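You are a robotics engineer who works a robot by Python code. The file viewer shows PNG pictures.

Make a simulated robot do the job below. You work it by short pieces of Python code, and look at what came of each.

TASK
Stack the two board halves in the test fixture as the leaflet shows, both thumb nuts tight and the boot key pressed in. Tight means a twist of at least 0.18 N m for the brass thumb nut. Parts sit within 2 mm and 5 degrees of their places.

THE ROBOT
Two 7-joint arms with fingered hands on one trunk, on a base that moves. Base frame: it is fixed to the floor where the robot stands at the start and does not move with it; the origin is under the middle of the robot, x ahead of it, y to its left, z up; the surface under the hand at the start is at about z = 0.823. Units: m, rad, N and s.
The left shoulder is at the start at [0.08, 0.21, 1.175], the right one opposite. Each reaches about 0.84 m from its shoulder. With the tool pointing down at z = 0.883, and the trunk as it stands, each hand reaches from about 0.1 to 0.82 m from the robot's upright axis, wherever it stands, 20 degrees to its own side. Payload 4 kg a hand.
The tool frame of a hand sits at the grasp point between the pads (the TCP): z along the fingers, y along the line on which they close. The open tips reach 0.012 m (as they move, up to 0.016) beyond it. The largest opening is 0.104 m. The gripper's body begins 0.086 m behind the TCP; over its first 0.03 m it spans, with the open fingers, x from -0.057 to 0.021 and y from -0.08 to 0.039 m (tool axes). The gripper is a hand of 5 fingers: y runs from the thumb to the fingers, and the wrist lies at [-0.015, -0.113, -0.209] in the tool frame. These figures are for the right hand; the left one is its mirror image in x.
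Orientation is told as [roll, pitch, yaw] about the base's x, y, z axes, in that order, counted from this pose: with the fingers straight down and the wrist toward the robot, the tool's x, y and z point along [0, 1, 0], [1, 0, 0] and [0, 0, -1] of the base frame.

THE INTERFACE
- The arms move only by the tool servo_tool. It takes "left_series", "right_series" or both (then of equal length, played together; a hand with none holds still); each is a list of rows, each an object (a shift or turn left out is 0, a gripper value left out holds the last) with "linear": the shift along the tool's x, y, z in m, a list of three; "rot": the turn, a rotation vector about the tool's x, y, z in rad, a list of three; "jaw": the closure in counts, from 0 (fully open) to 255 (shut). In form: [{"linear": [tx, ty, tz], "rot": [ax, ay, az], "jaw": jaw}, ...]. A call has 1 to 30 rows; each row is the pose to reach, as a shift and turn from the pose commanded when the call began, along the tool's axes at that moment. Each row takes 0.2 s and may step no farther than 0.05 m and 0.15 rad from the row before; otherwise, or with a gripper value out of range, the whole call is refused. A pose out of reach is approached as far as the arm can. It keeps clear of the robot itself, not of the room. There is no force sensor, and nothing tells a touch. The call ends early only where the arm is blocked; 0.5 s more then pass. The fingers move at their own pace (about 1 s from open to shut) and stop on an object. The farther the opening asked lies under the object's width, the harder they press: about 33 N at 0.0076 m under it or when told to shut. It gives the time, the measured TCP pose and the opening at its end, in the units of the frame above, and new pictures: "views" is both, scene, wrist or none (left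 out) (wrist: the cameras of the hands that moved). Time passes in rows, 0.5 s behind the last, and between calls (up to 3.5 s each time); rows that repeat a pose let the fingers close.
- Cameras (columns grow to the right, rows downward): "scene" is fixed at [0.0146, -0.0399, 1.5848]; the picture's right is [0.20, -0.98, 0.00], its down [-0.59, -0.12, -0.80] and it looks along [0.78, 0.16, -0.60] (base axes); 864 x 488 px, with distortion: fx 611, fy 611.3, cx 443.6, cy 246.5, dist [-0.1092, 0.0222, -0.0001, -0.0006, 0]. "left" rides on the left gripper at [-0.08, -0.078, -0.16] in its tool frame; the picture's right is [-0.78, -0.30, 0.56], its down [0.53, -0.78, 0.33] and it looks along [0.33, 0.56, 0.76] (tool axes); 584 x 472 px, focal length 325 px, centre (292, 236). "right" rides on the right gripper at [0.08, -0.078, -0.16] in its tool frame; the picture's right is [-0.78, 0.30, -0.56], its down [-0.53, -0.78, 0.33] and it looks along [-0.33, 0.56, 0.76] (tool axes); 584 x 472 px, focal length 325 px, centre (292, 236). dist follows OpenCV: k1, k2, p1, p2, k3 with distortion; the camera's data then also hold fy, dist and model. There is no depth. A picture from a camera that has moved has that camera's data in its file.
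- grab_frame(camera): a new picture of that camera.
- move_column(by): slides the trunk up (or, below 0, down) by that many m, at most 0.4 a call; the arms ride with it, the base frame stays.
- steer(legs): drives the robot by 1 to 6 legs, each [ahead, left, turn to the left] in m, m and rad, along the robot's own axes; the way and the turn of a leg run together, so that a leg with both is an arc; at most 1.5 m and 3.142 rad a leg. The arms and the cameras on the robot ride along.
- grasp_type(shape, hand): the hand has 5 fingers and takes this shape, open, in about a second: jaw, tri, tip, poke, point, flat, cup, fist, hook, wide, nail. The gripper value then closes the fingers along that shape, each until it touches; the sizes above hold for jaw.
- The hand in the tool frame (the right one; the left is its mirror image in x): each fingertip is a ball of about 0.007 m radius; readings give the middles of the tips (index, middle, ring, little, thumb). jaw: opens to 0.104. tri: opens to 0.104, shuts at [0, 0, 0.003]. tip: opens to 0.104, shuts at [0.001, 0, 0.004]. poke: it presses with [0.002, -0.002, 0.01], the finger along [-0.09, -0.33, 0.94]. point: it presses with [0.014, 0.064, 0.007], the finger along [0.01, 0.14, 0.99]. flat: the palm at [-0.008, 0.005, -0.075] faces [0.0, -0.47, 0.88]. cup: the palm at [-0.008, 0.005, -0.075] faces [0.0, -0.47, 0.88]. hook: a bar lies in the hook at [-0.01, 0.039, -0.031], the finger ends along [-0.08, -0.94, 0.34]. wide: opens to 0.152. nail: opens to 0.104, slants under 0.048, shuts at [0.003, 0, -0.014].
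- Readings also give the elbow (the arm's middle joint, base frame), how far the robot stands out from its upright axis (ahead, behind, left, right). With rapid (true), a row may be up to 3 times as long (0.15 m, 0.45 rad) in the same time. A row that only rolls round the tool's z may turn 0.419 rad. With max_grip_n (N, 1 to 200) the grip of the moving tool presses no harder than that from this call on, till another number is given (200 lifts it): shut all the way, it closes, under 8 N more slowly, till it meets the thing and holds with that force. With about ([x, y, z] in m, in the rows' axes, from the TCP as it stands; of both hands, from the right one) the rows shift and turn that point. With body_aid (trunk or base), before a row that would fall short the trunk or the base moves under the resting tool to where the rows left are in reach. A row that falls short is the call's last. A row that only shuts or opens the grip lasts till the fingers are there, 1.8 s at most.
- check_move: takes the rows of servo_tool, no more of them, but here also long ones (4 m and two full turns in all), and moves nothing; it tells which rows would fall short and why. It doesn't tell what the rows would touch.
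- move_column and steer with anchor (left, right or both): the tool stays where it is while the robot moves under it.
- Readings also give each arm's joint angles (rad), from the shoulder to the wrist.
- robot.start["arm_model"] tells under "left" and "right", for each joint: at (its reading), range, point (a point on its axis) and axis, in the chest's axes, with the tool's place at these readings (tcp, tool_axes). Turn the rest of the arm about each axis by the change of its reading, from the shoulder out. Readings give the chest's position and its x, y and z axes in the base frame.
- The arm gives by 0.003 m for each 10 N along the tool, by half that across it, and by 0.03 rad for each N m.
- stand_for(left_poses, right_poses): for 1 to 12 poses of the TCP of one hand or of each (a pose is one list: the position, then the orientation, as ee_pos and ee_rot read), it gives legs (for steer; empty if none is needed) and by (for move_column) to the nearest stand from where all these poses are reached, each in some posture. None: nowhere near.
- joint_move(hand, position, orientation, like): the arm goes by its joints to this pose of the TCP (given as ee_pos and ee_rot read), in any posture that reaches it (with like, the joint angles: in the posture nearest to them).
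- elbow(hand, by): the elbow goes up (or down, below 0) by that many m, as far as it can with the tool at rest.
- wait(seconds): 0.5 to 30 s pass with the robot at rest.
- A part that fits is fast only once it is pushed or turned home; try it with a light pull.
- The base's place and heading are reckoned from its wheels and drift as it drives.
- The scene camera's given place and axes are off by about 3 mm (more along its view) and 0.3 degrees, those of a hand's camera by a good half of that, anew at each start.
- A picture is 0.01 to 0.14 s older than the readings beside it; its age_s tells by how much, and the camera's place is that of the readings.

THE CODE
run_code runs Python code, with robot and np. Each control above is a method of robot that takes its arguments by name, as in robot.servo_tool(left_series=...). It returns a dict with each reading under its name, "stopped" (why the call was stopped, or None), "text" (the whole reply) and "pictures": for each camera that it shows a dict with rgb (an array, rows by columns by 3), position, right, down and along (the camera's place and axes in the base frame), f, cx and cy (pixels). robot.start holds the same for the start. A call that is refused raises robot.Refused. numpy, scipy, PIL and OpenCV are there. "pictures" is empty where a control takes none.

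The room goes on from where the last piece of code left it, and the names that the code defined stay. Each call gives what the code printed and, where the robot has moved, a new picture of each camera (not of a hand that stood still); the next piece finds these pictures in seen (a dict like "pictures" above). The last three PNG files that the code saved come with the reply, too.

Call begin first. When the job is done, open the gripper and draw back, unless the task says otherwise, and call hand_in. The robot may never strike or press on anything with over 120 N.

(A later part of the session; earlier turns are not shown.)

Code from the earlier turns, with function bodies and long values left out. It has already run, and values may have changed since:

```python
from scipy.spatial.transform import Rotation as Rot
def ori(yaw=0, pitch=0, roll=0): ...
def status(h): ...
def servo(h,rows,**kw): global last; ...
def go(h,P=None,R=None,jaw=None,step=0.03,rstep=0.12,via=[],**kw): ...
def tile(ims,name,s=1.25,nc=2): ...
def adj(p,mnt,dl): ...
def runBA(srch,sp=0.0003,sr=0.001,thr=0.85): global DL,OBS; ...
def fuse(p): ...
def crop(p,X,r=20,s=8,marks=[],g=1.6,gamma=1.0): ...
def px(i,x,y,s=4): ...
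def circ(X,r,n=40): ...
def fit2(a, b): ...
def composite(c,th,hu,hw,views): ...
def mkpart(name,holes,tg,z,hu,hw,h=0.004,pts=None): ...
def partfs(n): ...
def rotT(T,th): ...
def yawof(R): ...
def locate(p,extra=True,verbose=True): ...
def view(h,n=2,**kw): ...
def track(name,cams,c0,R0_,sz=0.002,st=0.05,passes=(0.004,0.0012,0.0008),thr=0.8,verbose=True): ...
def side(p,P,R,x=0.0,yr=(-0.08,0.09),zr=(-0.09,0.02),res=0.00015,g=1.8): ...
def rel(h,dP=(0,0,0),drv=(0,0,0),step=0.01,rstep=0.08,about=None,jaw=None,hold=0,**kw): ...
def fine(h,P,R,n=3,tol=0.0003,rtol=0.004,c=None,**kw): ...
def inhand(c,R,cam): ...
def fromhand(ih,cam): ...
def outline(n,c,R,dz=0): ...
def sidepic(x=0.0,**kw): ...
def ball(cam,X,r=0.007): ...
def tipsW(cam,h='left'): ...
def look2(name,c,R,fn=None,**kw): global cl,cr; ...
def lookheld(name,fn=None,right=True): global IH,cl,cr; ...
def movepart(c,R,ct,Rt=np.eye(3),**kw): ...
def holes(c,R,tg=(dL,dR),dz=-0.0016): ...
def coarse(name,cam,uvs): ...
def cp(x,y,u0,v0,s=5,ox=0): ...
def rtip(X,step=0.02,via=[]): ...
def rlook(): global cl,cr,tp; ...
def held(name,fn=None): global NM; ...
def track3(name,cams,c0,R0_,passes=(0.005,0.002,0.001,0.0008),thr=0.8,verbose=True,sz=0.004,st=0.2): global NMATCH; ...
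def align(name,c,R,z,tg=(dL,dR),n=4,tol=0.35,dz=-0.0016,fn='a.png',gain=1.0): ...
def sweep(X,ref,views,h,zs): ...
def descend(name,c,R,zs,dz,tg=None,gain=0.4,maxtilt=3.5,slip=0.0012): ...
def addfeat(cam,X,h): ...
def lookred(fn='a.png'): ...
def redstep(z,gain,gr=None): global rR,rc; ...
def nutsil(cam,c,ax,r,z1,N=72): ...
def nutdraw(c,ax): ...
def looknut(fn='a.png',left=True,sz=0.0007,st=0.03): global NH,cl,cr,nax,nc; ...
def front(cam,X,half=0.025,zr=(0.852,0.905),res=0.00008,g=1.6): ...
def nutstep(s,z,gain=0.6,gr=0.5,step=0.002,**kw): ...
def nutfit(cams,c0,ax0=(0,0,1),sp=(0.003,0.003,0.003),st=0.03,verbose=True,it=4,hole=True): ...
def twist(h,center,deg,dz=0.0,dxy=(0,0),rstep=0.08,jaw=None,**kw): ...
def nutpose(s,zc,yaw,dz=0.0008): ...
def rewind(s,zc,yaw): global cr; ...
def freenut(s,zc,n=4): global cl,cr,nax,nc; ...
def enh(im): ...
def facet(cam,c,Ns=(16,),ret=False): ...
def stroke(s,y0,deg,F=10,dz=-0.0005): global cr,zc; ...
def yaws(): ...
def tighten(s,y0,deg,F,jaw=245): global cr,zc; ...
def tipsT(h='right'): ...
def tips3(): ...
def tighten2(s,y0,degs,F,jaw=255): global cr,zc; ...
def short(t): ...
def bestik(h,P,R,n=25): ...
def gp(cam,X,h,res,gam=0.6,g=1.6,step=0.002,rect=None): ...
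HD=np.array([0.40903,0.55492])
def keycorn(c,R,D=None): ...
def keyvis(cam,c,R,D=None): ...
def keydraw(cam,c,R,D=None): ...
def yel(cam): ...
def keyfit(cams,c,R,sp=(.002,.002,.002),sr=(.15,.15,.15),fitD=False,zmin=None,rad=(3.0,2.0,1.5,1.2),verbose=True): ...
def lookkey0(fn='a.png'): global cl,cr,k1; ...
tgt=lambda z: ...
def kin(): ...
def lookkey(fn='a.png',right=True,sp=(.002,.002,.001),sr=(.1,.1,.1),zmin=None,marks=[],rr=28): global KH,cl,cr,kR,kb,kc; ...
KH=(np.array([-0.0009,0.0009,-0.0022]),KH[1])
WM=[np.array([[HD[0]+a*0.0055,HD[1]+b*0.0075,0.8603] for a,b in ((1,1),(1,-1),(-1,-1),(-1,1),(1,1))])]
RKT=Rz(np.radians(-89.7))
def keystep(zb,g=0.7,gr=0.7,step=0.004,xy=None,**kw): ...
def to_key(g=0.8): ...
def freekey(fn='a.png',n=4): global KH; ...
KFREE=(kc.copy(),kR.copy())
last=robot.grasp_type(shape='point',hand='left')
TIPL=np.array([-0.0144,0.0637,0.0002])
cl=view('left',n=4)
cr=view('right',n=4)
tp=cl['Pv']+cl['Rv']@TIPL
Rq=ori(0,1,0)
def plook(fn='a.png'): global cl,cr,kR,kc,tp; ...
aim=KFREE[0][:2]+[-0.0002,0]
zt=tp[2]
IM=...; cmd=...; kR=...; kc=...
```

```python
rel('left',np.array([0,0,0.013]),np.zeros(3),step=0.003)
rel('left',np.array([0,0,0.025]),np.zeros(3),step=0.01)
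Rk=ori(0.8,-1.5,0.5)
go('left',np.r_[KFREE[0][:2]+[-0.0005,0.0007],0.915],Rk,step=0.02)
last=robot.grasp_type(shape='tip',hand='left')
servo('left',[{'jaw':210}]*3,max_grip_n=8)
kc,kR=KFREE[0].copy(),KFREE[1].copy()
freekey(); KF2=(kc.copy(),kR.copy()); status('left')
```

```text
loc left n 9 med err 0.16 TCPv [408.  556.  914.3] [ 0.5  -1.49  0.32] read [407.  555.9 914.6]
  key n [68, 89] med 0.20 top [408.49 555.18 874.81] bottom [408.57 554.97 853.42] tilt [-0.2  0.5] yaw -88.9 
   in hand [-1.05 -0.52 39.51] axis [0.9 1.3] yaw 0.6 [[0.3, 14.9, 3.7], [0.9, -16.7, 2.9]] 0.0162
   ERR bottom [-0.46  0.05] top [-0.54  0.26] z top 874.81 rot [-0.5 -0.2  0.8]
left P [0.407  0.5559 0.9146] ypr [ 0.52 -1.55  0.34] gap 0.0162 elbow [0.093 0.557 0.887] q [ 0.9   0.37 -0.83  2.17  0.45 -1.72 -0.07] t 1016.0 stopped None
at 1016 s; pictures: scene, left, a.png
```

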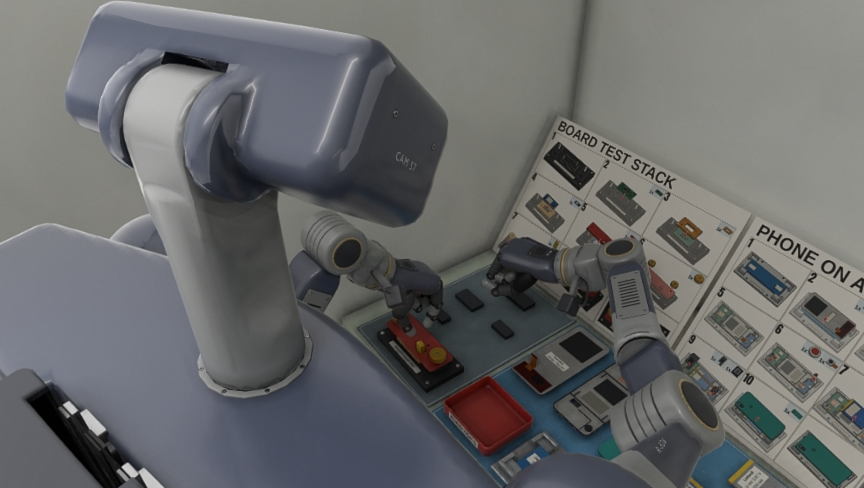

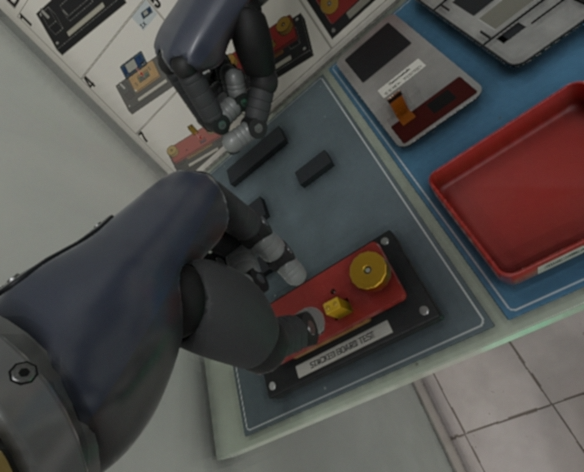

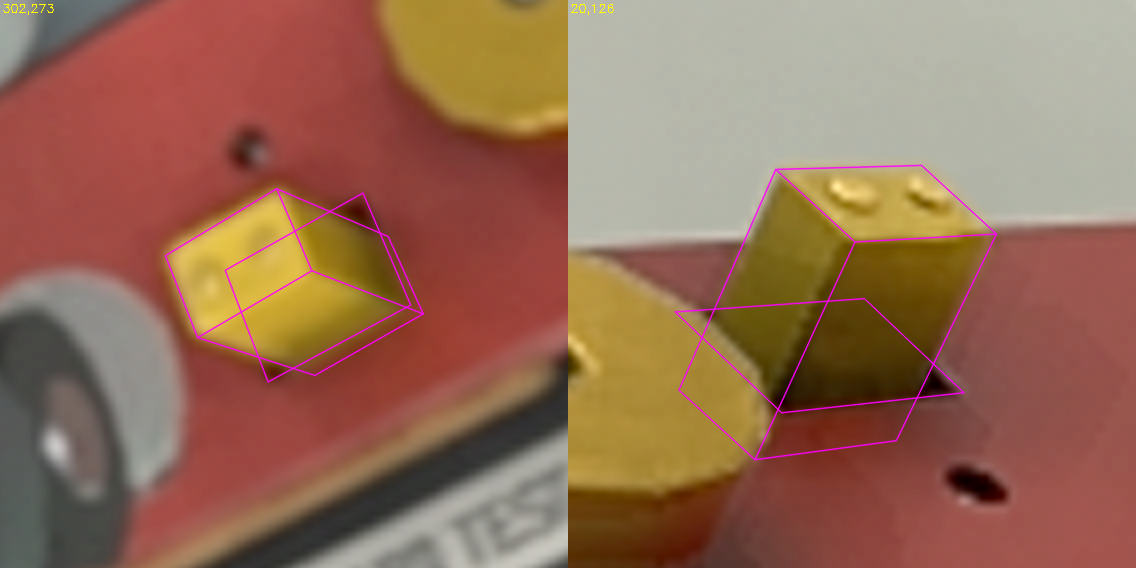

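```python
want=np.array([-0.0007,0.0003,-0.0012])
def to_key(g=0.8,dz=0,step=0.002):
    Pt=kc-Rk@want+[0,0,dz]
    d=Pt-cl['Pv'];d[:2]*=g
    rel('left',d,Rot.from_matrix(Rk@cl['Rv'].T).as_rotvec()*g,step=step)
to_key(0.9,0.014,0.009); freekey(None)
to_key(0.7,0.005,0.004); freekey(None)
to_key(0.7,0.0,0.003); freekey()
```

```text
loc left n 8 med err 0.14 TCPv [407.9 555.7 888.9] [ 0.48 -1.51  0.33] read [408.5 556.  888.8]
  key n [53, 85] med 0.18 top [408.5  555.   874.79] bottom [408.84 555.45 853.4 ] tilt [-0.9 -1.2] yaw -91.7 
   in hand [-0.76  0.21 14.11] axis [-0.9  0.6] yaw -2.2 [[-0.4, 16.2, 4.2], [0.9, -16.7, 2.9]] 0.0167
   ERR bottom [-0.19  0.53] top [-0.53  0.08] z top 874.79 rot [ 1.2 -0.9 -2. ]
 loc left n 6 med err 0.22 TCPv [407.8 556.2 878.5] [ 0.97 -1.39  0.23] read [408.8 555.8 878.8]
  key n [68, 57] med 0.18 top [408.56 555.18 874.75] bottom [408.78 555.37 853.35] tilt [-0.6 -0.5] yaw -91.2 
   in hand [-1.01  0.63  3.73] axis [-0.3  0.8] yaw -2.1 [[-0.4, 16.2, 4.2], [0.9, -16.7, 2.9]] 0.0167
   ERR bottom [-0.25  0.45] top [-0.47  0.26] z top 874.75 rot [ 0.5 -0.6 -1.5]
 loc left n 6 med err 0.25 TCPv [408.2 555.3 872.5] [ 0.92 -1.73  0.58] read [407.8 555.  873.1]
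  key n [74, 64] med 0.19 top [408.49 555.09 874.74] bottom [408.63 555.3  853.35] tilt [-0.4 -0.6] yaw -93.0 
   in hand [-0.21  0.4  -2.28] axis [0.  1.3] yaw -3.9 [[-0.4, 16.2, 4.2], [0.9, -16.7, 2.9]] 0.0167
   ERR bottom [-0.4   0.38] top [-0.54  0.17] z top 874.74 rot [ 0.6 -0.4 -3.3]
at 1019 s; pictures: scene, left, a.png
```

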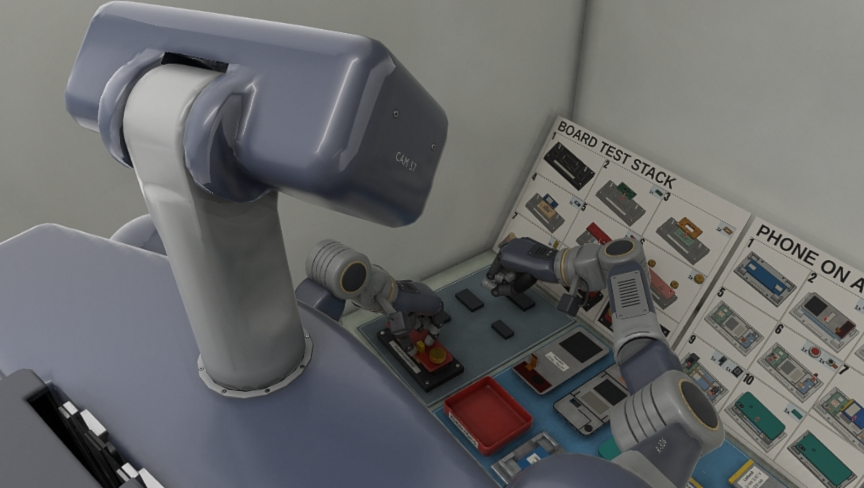

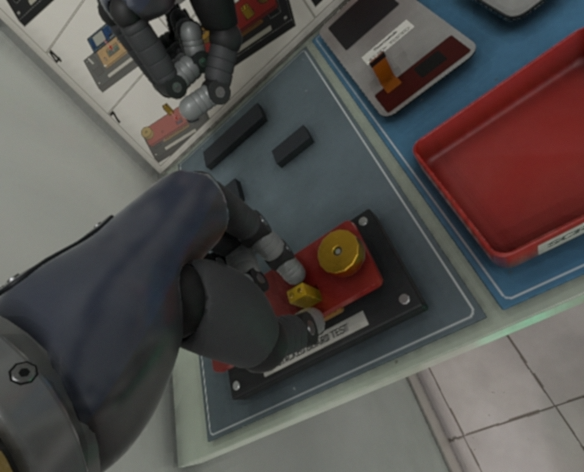

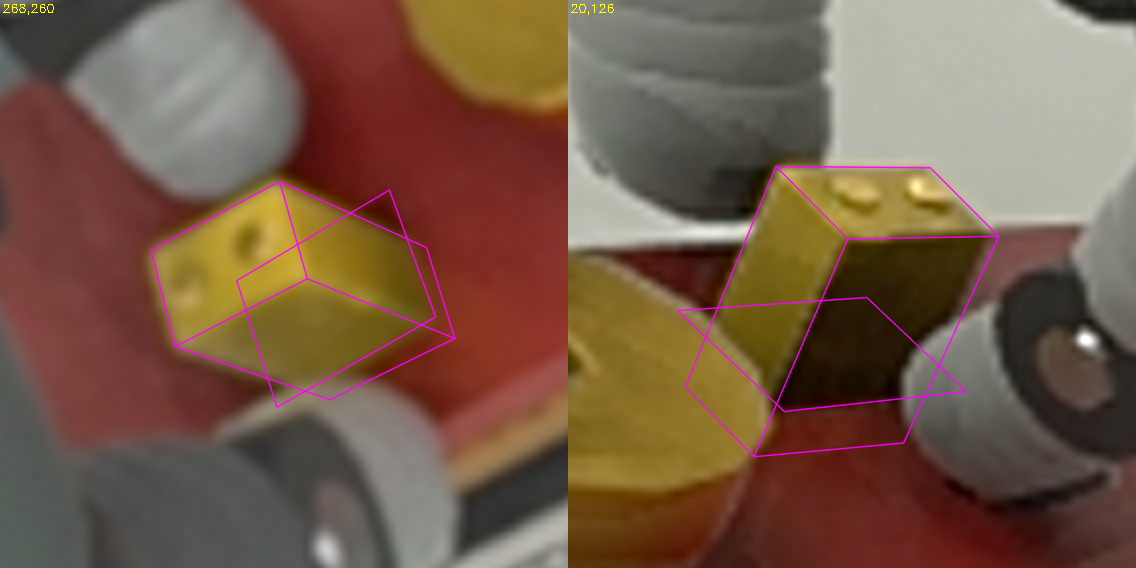

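```python
servo('left',[{'jaw':223}]*3,max_grip_n=4)
servo('left',[{'jaw':255}]*5,max_grip_n=4)
freekey('b.png'); zc0=cl['Pv'][2]; cmd=0
rel('left',np.array([0,0,0.0014]),np.zeros(3),step=0.0007); cmd+=0.0014
freekey('a.png'); print('   hand rose %.2f of %.2f; pull ~%.1f N'%((cl['Pv'][2]-zc0)*1000,cmd*1000,(cmd-(cl['Pv'][2]-zc0))/0.0003))
```

```text
loc left n 8 med err 0.11 TCPv [408.3 555.4 872.7] [ 1.01 -1.69  0.63] read [407.7 555.1 873.5]
  key n [46, 43] med 0.19 top [408.09 555.03 874.84] bottom [408.52 555.24 853.45] tilt [-1.1 -0.6] yaw -92.2 
   in hand [-0.35 -0.11 -2.14] axis [0.1 0.5] yaw -3.2 [[-0.4, 8.1, 4.0], [0.6, -10.4, 3.1]] 0.003
   ERR bottom [-0.51  0.32] top [-0.94  0.11] z top 874.84 rot [ 0.6 -1.1 -2.5]
 loc left n 8 med err 0.14 TCPv [409.3 555.2 873. ] [ 1.04 -1.58  0.63] read [409.1 555.5 873.2]
  key n [42, 43] med 0.17 top [408.87 554.76 875.16] bottom [409.5  554.73 853.77] tilt [-1.7  0.1] yaw -91.3 
   in hand [-0.36 -0.4  -2.16] axis [ 0.8 -0.1] yaw -2.3 [[-0.4, 8.1, 4.0], [-0.1, -11.7, 2.7]] 0.003
   ERR bottom [ 0.47 -0.19] top [-0.16 -0.16] z top 875.16 rot [-0.1 -1.7 -1.6]
   hand rose 0.30 of 1.40; pull ~3.7 N
at 1022 s; pictures: scene, left, b.png, a.png
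```

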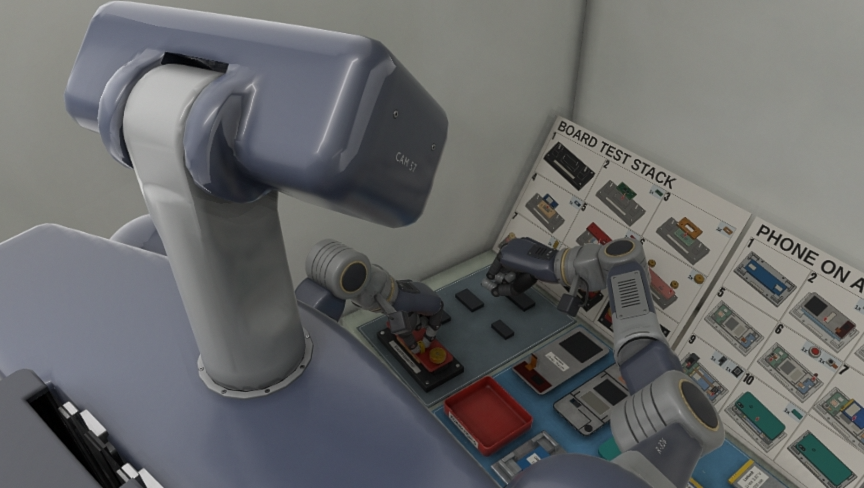

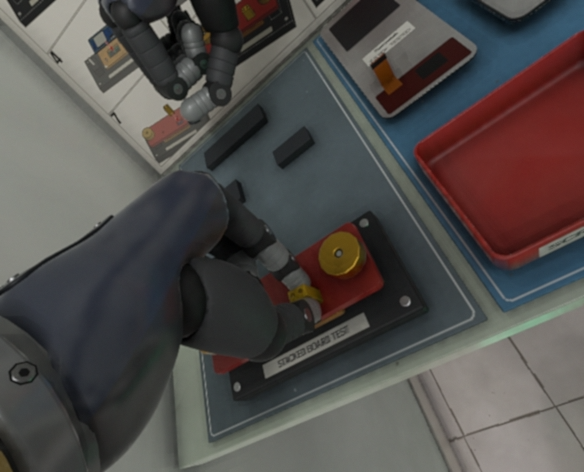

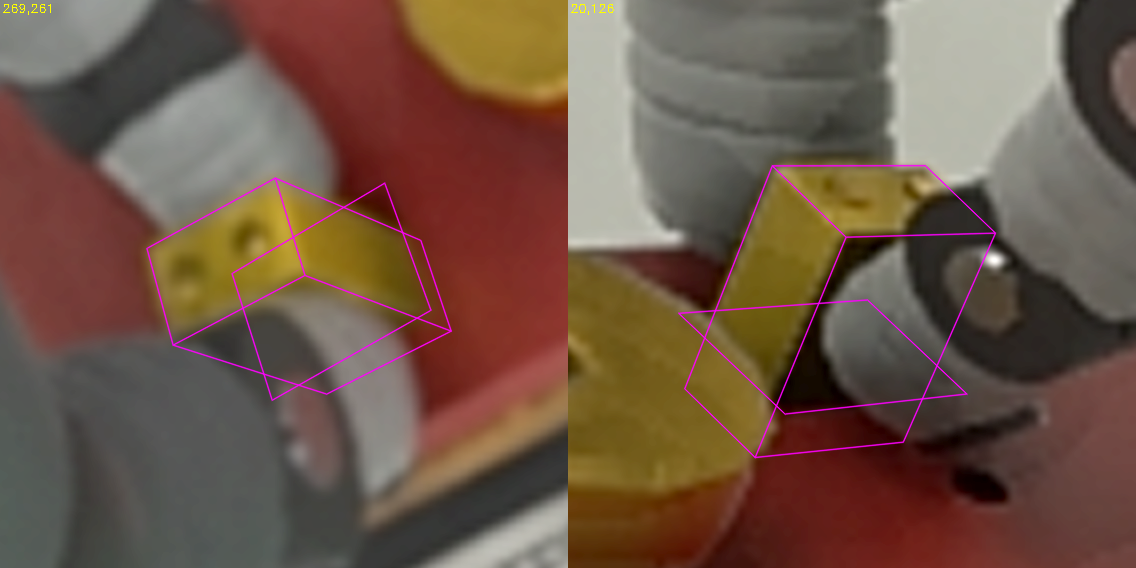

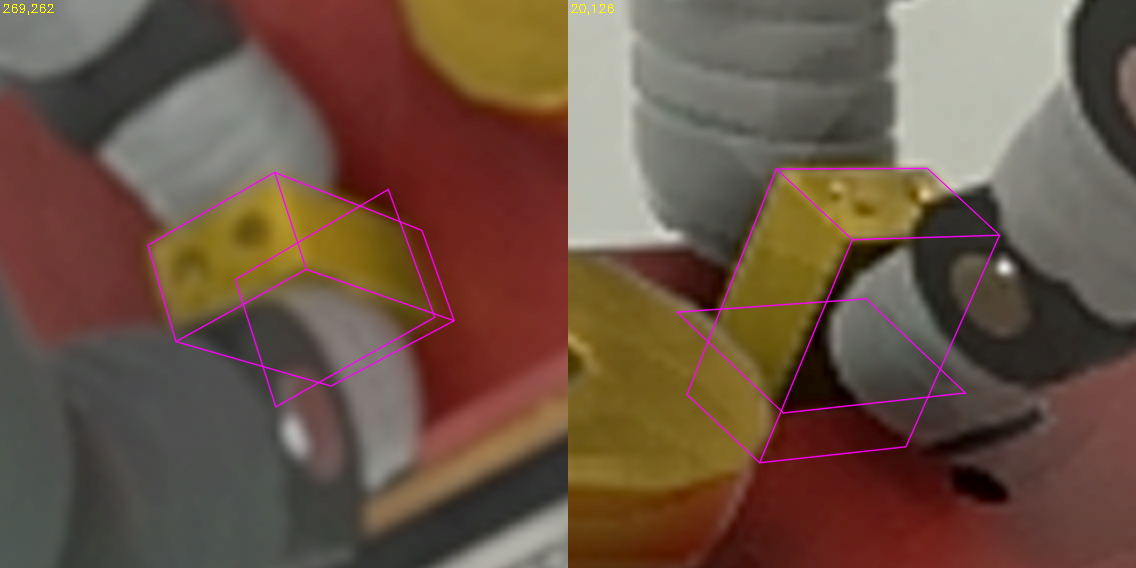

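```python
rel('left',np.array([0,0,0.0015]),np.zeros(3),step=0.0008); cmd+=0.0015
freekey('a.png'); print('   hand rose %.2f of %.2f; pull ~%.1f N'%((cl['Pv'][2]-zc0)*1000,cmd*1000,(cmd-(cl['Pv'][2]-zc0))/0.0003))
```

```text
loc left n 8 med err 0.11 TCPv [409.6 555.2 873.5] [ 1.02 -1.56  0.66] read [409.7 554.9 873.6]
  key n [41, 41] med 0.12 top [409.07 554.8  875.3 ] bottom [409.21 554.33 853.9 ] tilt [-0.4  1.3] yaw -91.0 
   in hand [-0.36 -0.49 -1.77] axis [1.9 1.2] yaw -2.0 [[-0.4, 8.1, 4.0], [-0.1, -11.7, 2.7]] 0.003
   ERR bottom [ 0.18 -0.59] top [ 0.04 -0.12] z top 875.30 rot [-1.3 -0.4 -1.3]
   hand rose 0.84 of 2.90; pull ~6.9 N
at 1022 s; pictures: scene, a.png
```

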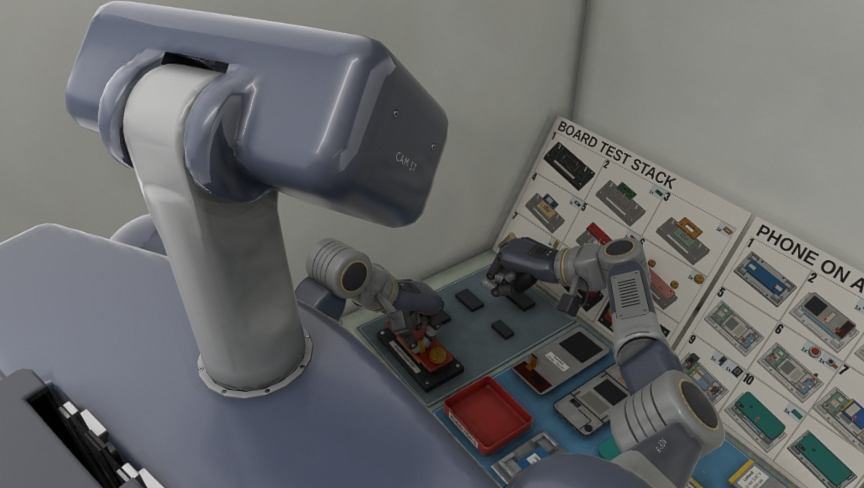

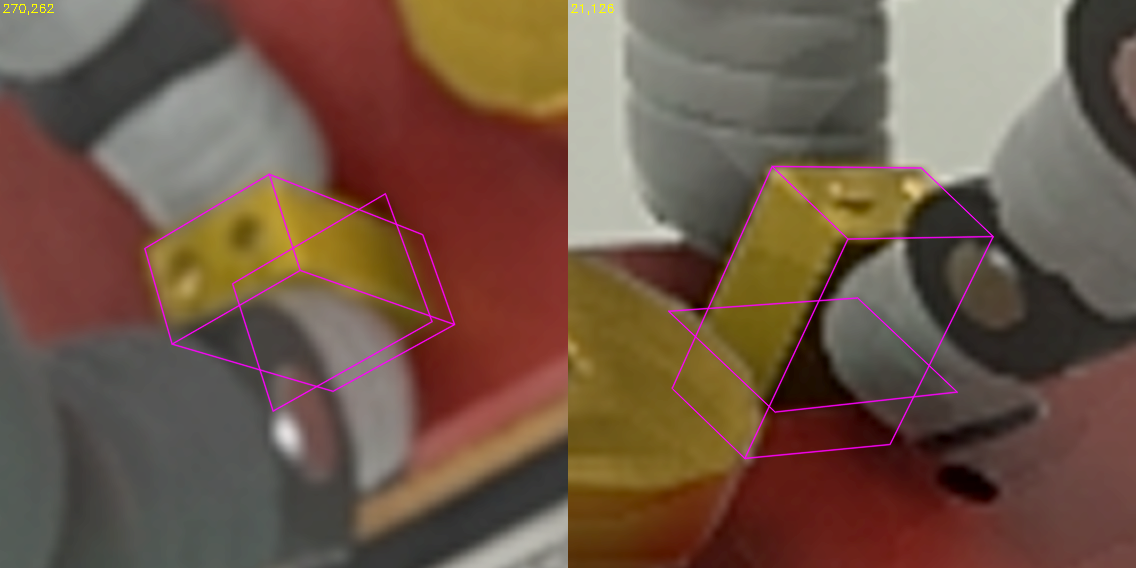

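```python
za=cl['Pv'][2]
servo('left',[{'jaw':205}]*3)
freekey('a.png'); print('   spring-back %.2f mm'%((cl['Pv'][2]-za)*1000))
```

```text
loc left n 6 med err 0.24 TCPv [409.5 554.9 874.5] [ 0.99 -1.68  0.7 ] read [408.5 554.1 874.4]
  key n [68, 67] med 0.18 top [409.07 554.42 874.74] bottom [409.36 554.62 853.34] tilt [-0.8 -0.5] yaw -92.3 
   in hand [-0.51 -0.39 -0.24] axis [0.2 0.9] yaw -3.3 [[0.1, 18.1, 4.5], [-0.5, -18.5, 2.3]] 0.018
   ERR bottom [ 0.33 -0.3 ] top [ 0.04 -0.5 ] z top 874.74 rot [ 0.6 -0.8 -2.6]
   spring-back 0.97 mm
at 1024 s; pictures: scene, left, a.png
```

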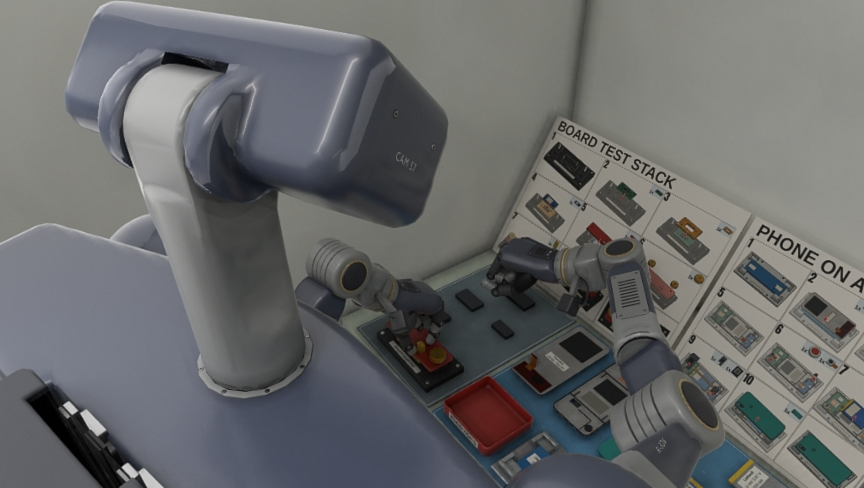

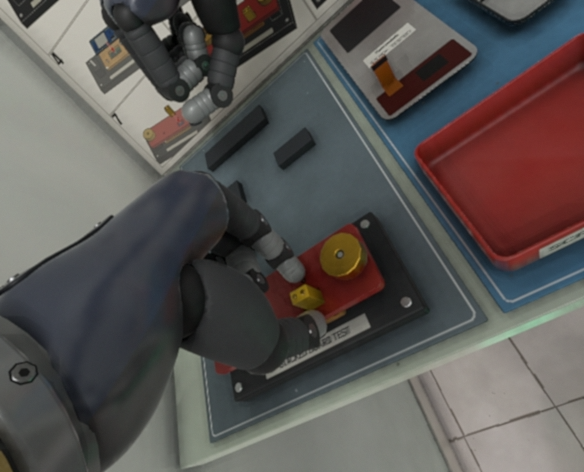

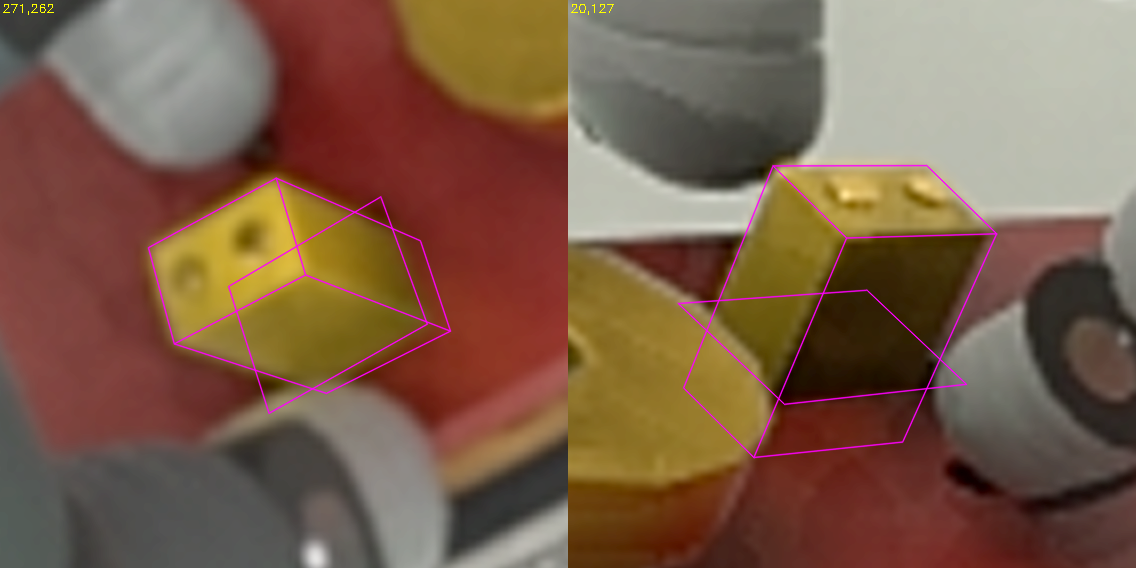

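```python
rel('left',np.array([-0.0004,0.0005,-0.0018]),np.zeros(3),step=0.001); freekey(None)
servo('left',[{'jaw':223}]*3,max_grip_n=4)
servo('left',[{'jaw':255}]*5,max_grip_n=4)
freekey(None); zc0=cl['Pv'][2]; cmd=0; kz0=kc[2]
for i in range(3):
    rel('left',np.array([0,0,0.0016]),np.zeros(3),step=0.0008,hold=3); cmd+=0.0016
    freekey('a.png'); print('>>> hand rose %.2f of %.2f; key rose %.2f; pull ~%.1f N'%((cl['Pv'][2]-zc0)*1000,cmd*1000,(kc[2]-kz0)*1000,(cmd-(cl['Pv'][2]-zc0))/0.0003))
    if kc[2]-kz0>0.0017 or KH[0][2]>0.0005: break
```

```text
loc left n 6 med err 0.09 TCPv [408.7 555.8 873.4] [ 1.01 -1.66  0.62] read [407.9 555.5 873.3]
  key n [67, 64] med 0.20 top [409.09 554.43 874.8 ] bottom [409.26 554.56 853.4 ] tilt [-0.5 -0.3] yaw -90.3 
   in hand [-1.34  0.42 -1.45] axis [0.3 1.2] yaw -1.4 [[0.1, 18.1, 4.5], [-0.5, -18.5, 2.3]] 0.0181
   ERR bottom [ 0.23 -0.36] top [ 0.06 -0.49] z top 874.80 rot [ 0.3 -0.5 -0.6]
 loc left n 8 med err 0.12 TCPv [408.6 556.  873.2] [ 1.01 -1.66  0.63] read [408.  555.7 873.2]
  key n [48, 43] med 0.19 top [408.37 554.59 875.08] bottom [408.66 554.61 853.68] tilt [-0.8 -0. ] yaw -90.4 
   in hand [-1.4  -0.23 -1.92] axis [0.6 0.9] yaw -1.4 [[-0.9, 8.0, 4.4], [0.6, -10.1, 2.8]] 0.0014
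   ERR bottom [-0.37 -0.31] top [-0.66 -0.33] z top 875.08 rot [ 0.  -0.8 -0.7]
 loc left n 8 med err 0.13 TCPv [408.3 555.8 875.5] [ 1.   -1.68  0.65] read [408.  555.1 875.8]
  key n [51, 47] med 0.19 top [408.15 554.77 877.4 ] bottom [408.64 554.16 856.01] tilt [-1.3  1.6] yaw -92.2 
   in hand [-1.05 -0.06 -1.88] axis [2.3 0.4] yaw -3.2 [[-0.9, 8.0, 4.4], [0.6, -10.1, 2.8]] 0.0014
   ERR bottom [-0.39 -0.76] top [-0.88 -0.15] z top 877.40 rot [-1.6 -1.3 -2.5]
>>> hand rose 2.34 of 1.60; key rose 2.31; pull ~-2.5 N
at 1028 s; pictures: scene, left, a.png
```

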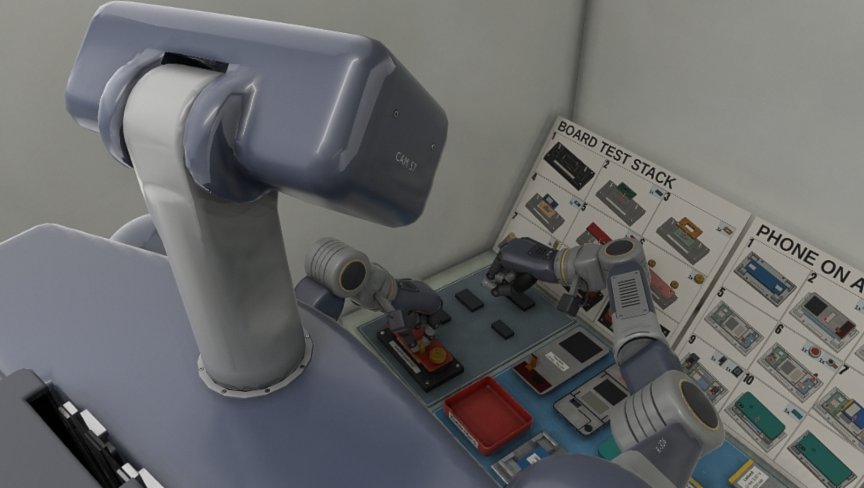

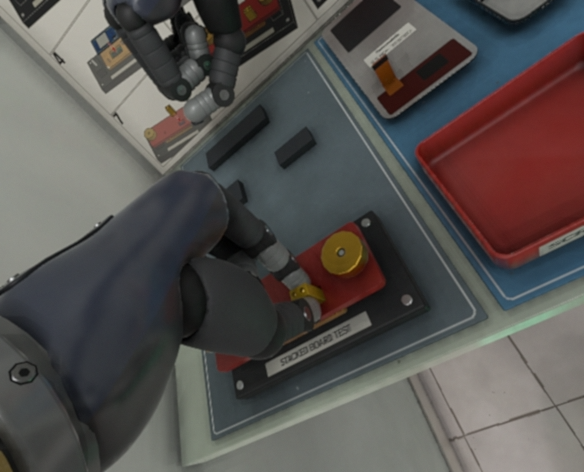

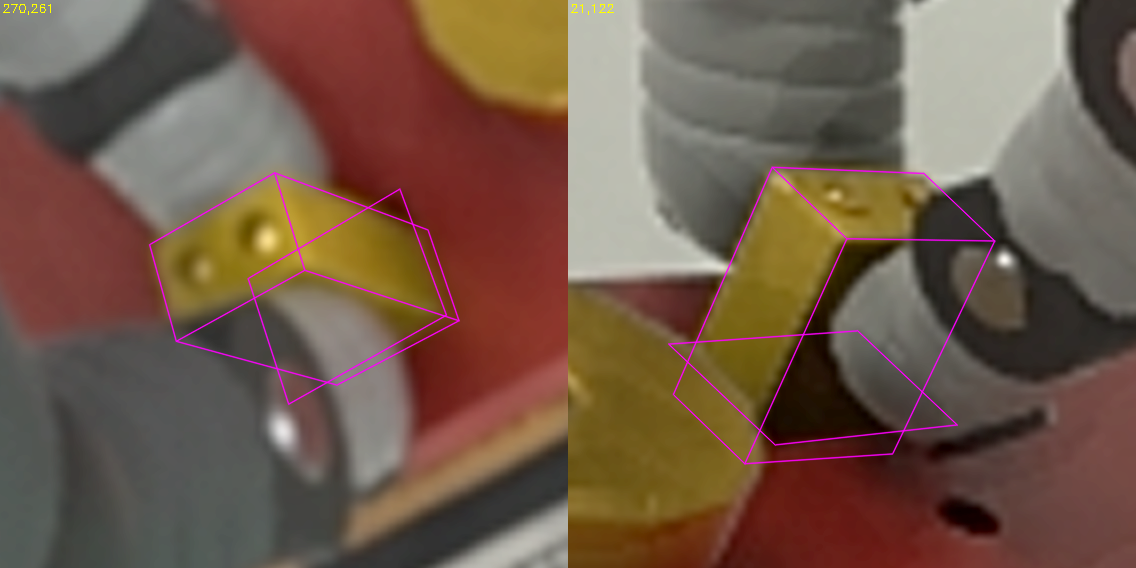

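```python
keystep(0.8540,0.9,0.7,step=0.001,zmin=0.8608)
```

```text
loc left n 9 med err 0.16 TCPv [408.4 556.2 873.8] [ 2.49 -0.79  1.7 ] read [408.4 557.1 873.4]
  key n [42, 42] med 0.11 top [408.4  555.03 875.42] bottom [408.54 554.96 854.02] tilt [-0.4  0.2] yaw -90.0 
   in hand [-1.09 -0.03 -1.67] axis [1.9 0.4] yaw -2.5 [[-0.9, 8.0, 4.4], [0.6, -10.1, 2.8]] 0.0014
   ERR bottom [-0.49  0.04] z 854.02 rot [-0.2 -0.4 -0.3] t 1029.2
at 1029 s; pictures: scene, a.png
```

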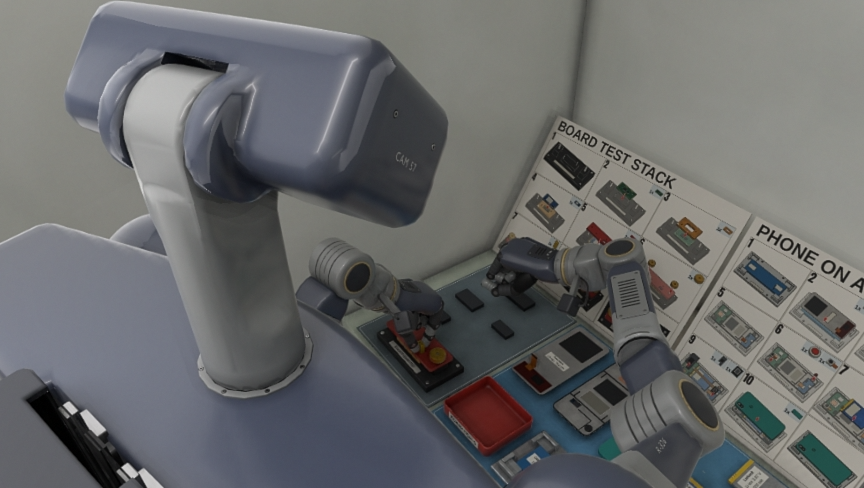

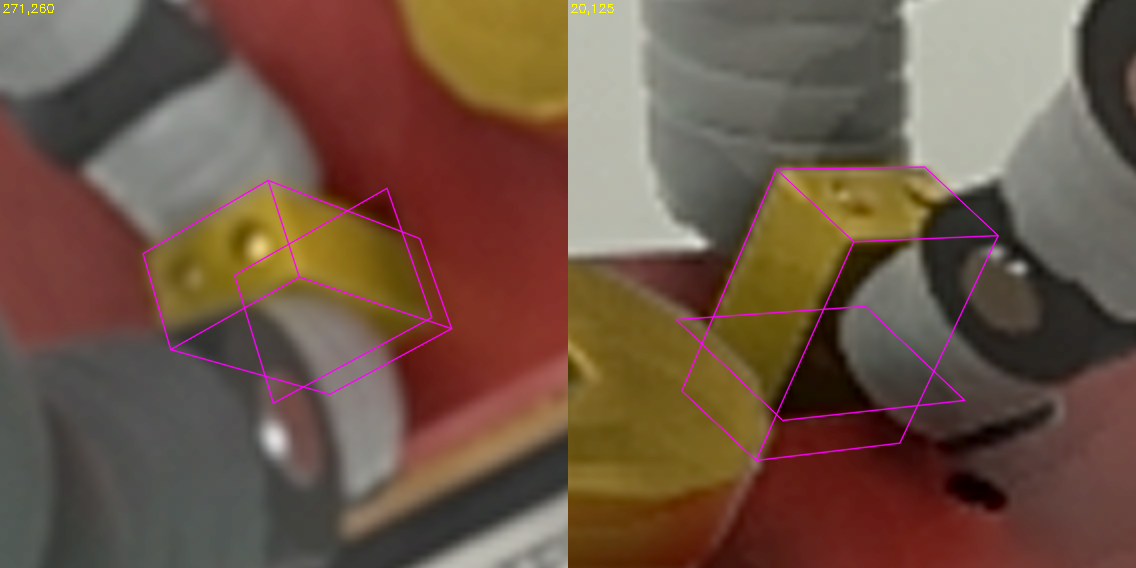

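```python
zc0=cl['Pv'][2]
rel('left',np.array([0.0005,0,-0.0016]),np.zeros(3),step=0.0008,hold=3); cmd=-0.0016
freekey(); print('>>> hand moved %.2f of %.2f'%((cl['Pv'][2]-zc0)*1000,cmd*1000))
```

```text
loc left n 8 med err 0.17 TCPv [407.9 554.9 872.9] [ 2.46 -0.84  1.67] read [407.9 554.6 872.5]
  key n [32, 38] med 0.11 top [407.88 554.05 874.57] bottom [408.43 553.   853.21] tilt [-1.4  2.8] yaw -93.1 
   in hand [-0.79 -0.07 -1.65] axis [ 4.6 -0.5] yaw -5.5 [[-0.9, 7.2, 5.1], [0.4, -8.9, 2.9]] 0.0016
   ERR bottom [-0.6  -1.92] top [-1.15 -0.87] z top 874.57 rot [-2.8 -1.5 -3.3]
>>> hand moved -0.84 of -1.60
at 1031 s; pictures: scene, a.png
```

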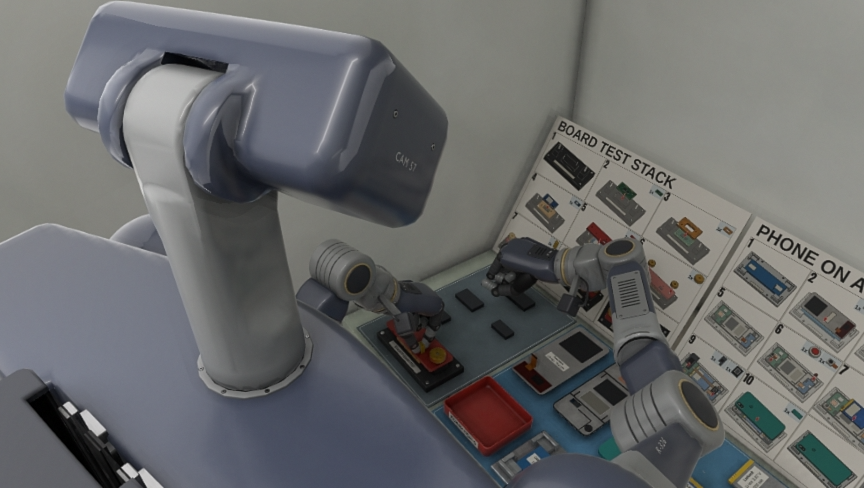

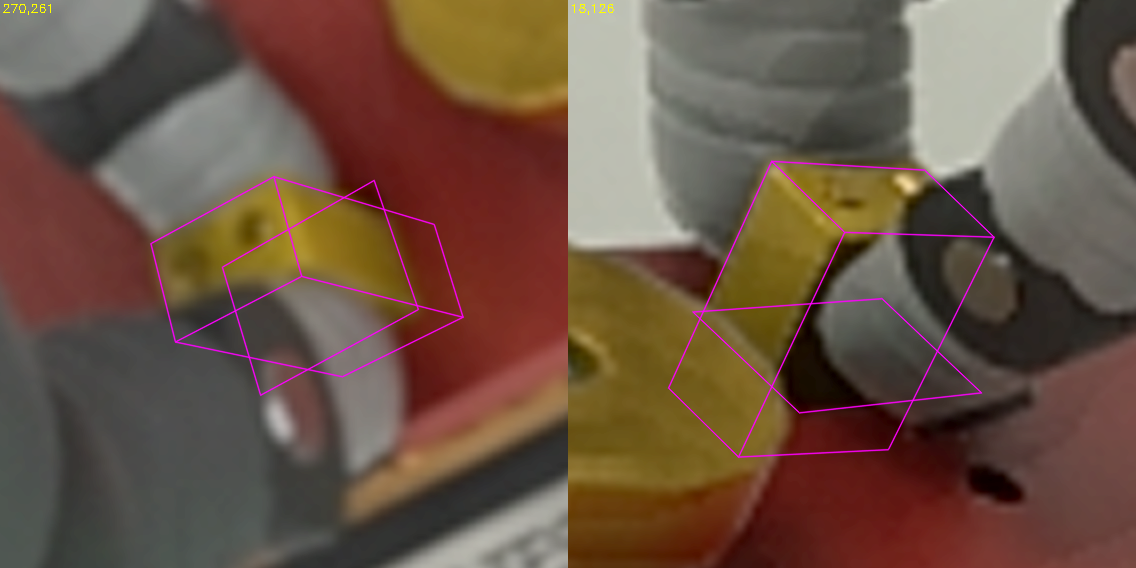

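```python
rel('left',np.array([0.0006,0.0012,0.0016]),Rot.from_matrix(RKT@kR.T).as_rotvec()*0.3,about=kc,step=0.002)
lookkey(marks=WM,rr=35,zmin=0.8608);print('   ERR bottom',np.round((kb[:2]-HD)*1000,2),'top',np.round((kc[:2]-HD)*1000,2),'z top %.2f'%(kc[2]*1000),'rot',np.round(np.degrees(Rot.from_matrix(kR@RKT.T).as_rotvec()),1))
```

```text
loc left n 8 med err 0.11 TCPv [409.3 556.6 873.3] [ 3.46 -0.12  2.58] read [409.9 557.2 874.5]
  key n [33, 42] med 0.20 top [409.3  555.61 875.12] bottom [409.06 554.91 853.73] tilt [0.7 1.9] yaw -91.6 
   in hand [-0.93 -0.06 -1.85] axis [4.4 0.9] yaw -5.0 [[-0.9, 7.2, 5.1], [0.4, -8.9, 2.9]] 0.0016
   ERR bottom [ 0.03 -0.01] top [0.27 0.69] z top 875.12 rot [-1.9  0.6 -1.9]
at 1031 s; pictures: scene, a.png
```

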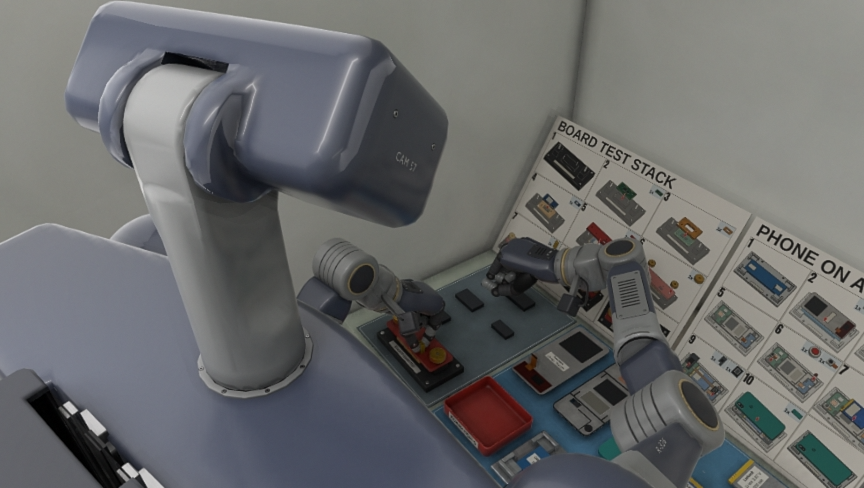

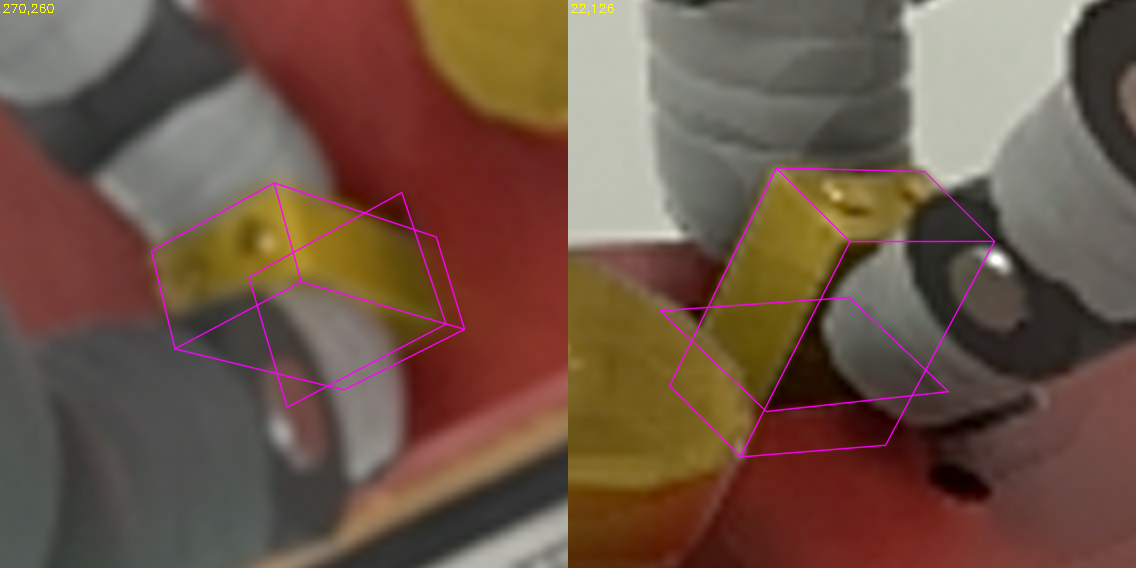

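```python
servo('left',[{'jaw':205}]*3)
freekey('b.png')
rel('left',np.array([0,0.0,0.04]),np.zeros(3),step=0.008)
freekey('a.png'); KFREE=(kc.copy(),kR.copy())
```

```text
loc left n 7 med err 0.16 TCPv [409.3 556.7 873.6] [ 3.43 -0.19  2.58] read [409.8 557.1 874.7]
  key n [70, 68] med 0.17 top [409.23 555.98 874.66] bottom [409.27 556.2  853.26] tilt [-0.1 -0.6] yaw -88.1 
   in hand [-0.62 -0.06 -1.11] axis [2.  0.1] yaw -1.5 [[0.0, 17.0, 5.0], [-0.5, -17.8, 3.2]] 0.02
   ERR bottom [0.24 1.28] top [0.2  1.06] z top 874.66 rot [ 0.6 -0.1  1.6]
 loc left n 12 med err 0.18 TCPv [409.5 557.1 913.8] [ 3.43 -0.2   2.56] read [409.1 558.2 913.2]
  key n [61, 86] med 0.25 top [409.26 556.08 874.79] bottom [409.19 555.89 853.39] tilt [0.2 0.5] yaw -85.0 
   in hand [-2.74 -0.44 38.89] axis [3.1 0.4] yaw 1.6 [[0.0, 17.0, 5.0], [-0.5, -17.8, 3.2]] 0.02
   ERR bottom [0.16 0.97] top [0.23 1.16] z top 874.79 rot [-0.5  0.2  4.7]
at 1034 s; pictures: scene, left, b.png, a.png
```

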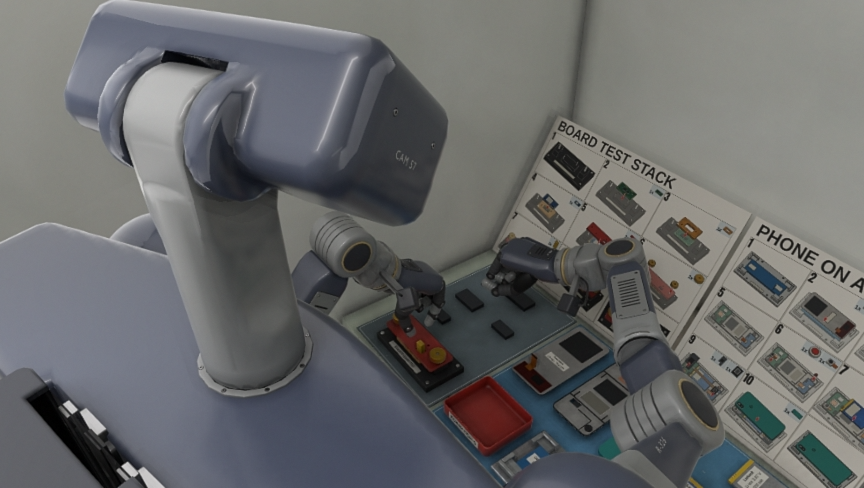

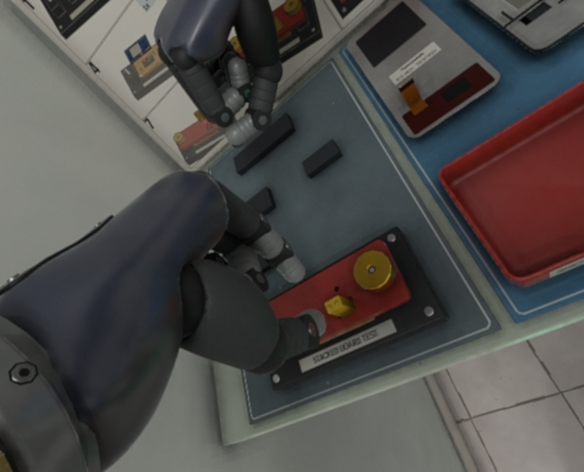

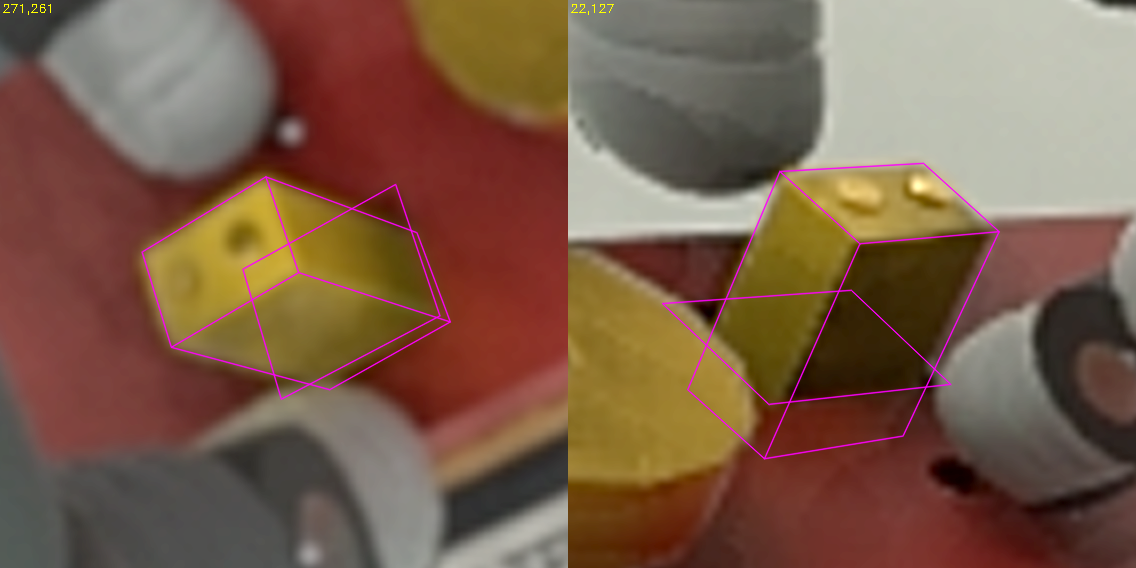

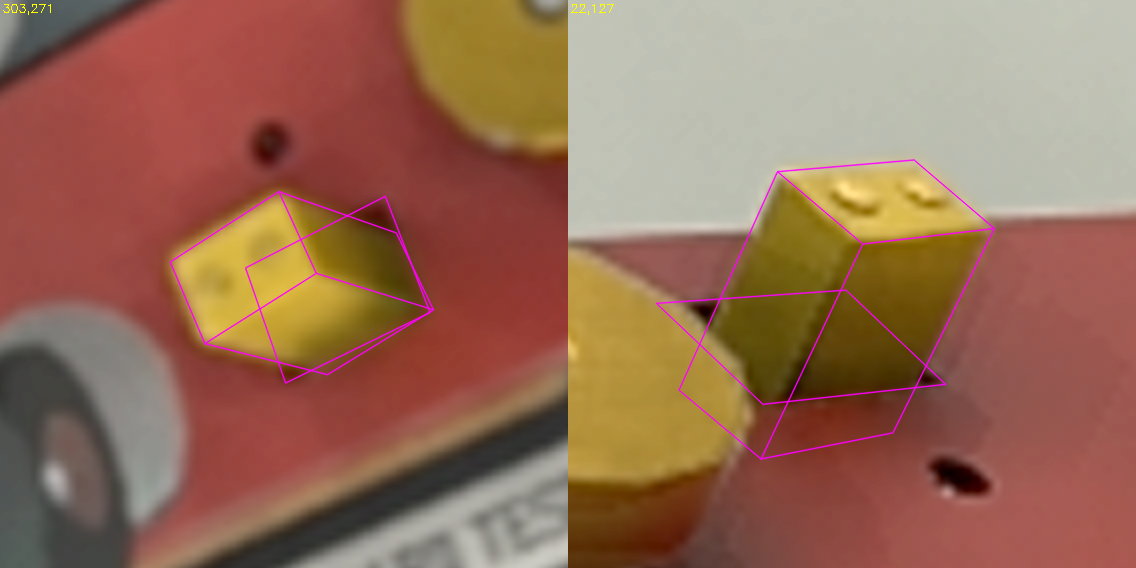

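```python
last=robot.grasp_type(shape='point',hand='left')
Rq=ori(0,1,0)
def to_press():
    global kc,kR,aim
    kc,kR=KFREE[0].copy(),KFREE[1].copy();aim=KFREE[0][:2]+[0.0002,-0.0003]
    Pq=kc+[0,0,0.0067+0.015]-Rq@TIPL
    go('left',Pq,Rq,via=[(Pq+[0,0,0.02],Rq)],step=0.015);plook(None)
    rel('left',np.r_[aim-tp[:2],0.888-tp[2]],Rot.from_matrix(Rq@cl['Rv'].T).as_rotvec(),about=tp,step=0.004); plook(None)
    rel('left',np.r_[(aim-tp[:2])*0.7,0.8838-tp[2]],np.zeros(3),step=0.003); plook()
to_press()
```

```text
key n [60, 87] med 0.19 top [409.1  556.11 874.67] bottom [409.34 556.11 853.27] tilt [-0.7  0. ] yaw -85.4 
   tip-key [ 1.83 -0.67 20.36] tip z 895.03 [-14.2  62.2  -0.5] None
  key n [50, 76] med 0.18 top [409.35 556.   874.7 ] bottom [409.1  556.01 853.3 ] tilt [ 0.7 -0. ] yaw -84.1 
   tip-key [ 0.02 -0.8  14.17] tip z 888.87 [-14.2  62.2  -0.5] None
  key n [42, 87] med 0.30 top [409.25 555.98 874.6 ] bottom [409.27 555.85 853.2 ] tilt [-0.   0.4] yaw -86.1 
   tip-key [0.11 0.1  9.91] tip z 884.50 [-14.2  62.2  -0.5] None
at 1039 s; pictures: scene, left, a.png
```

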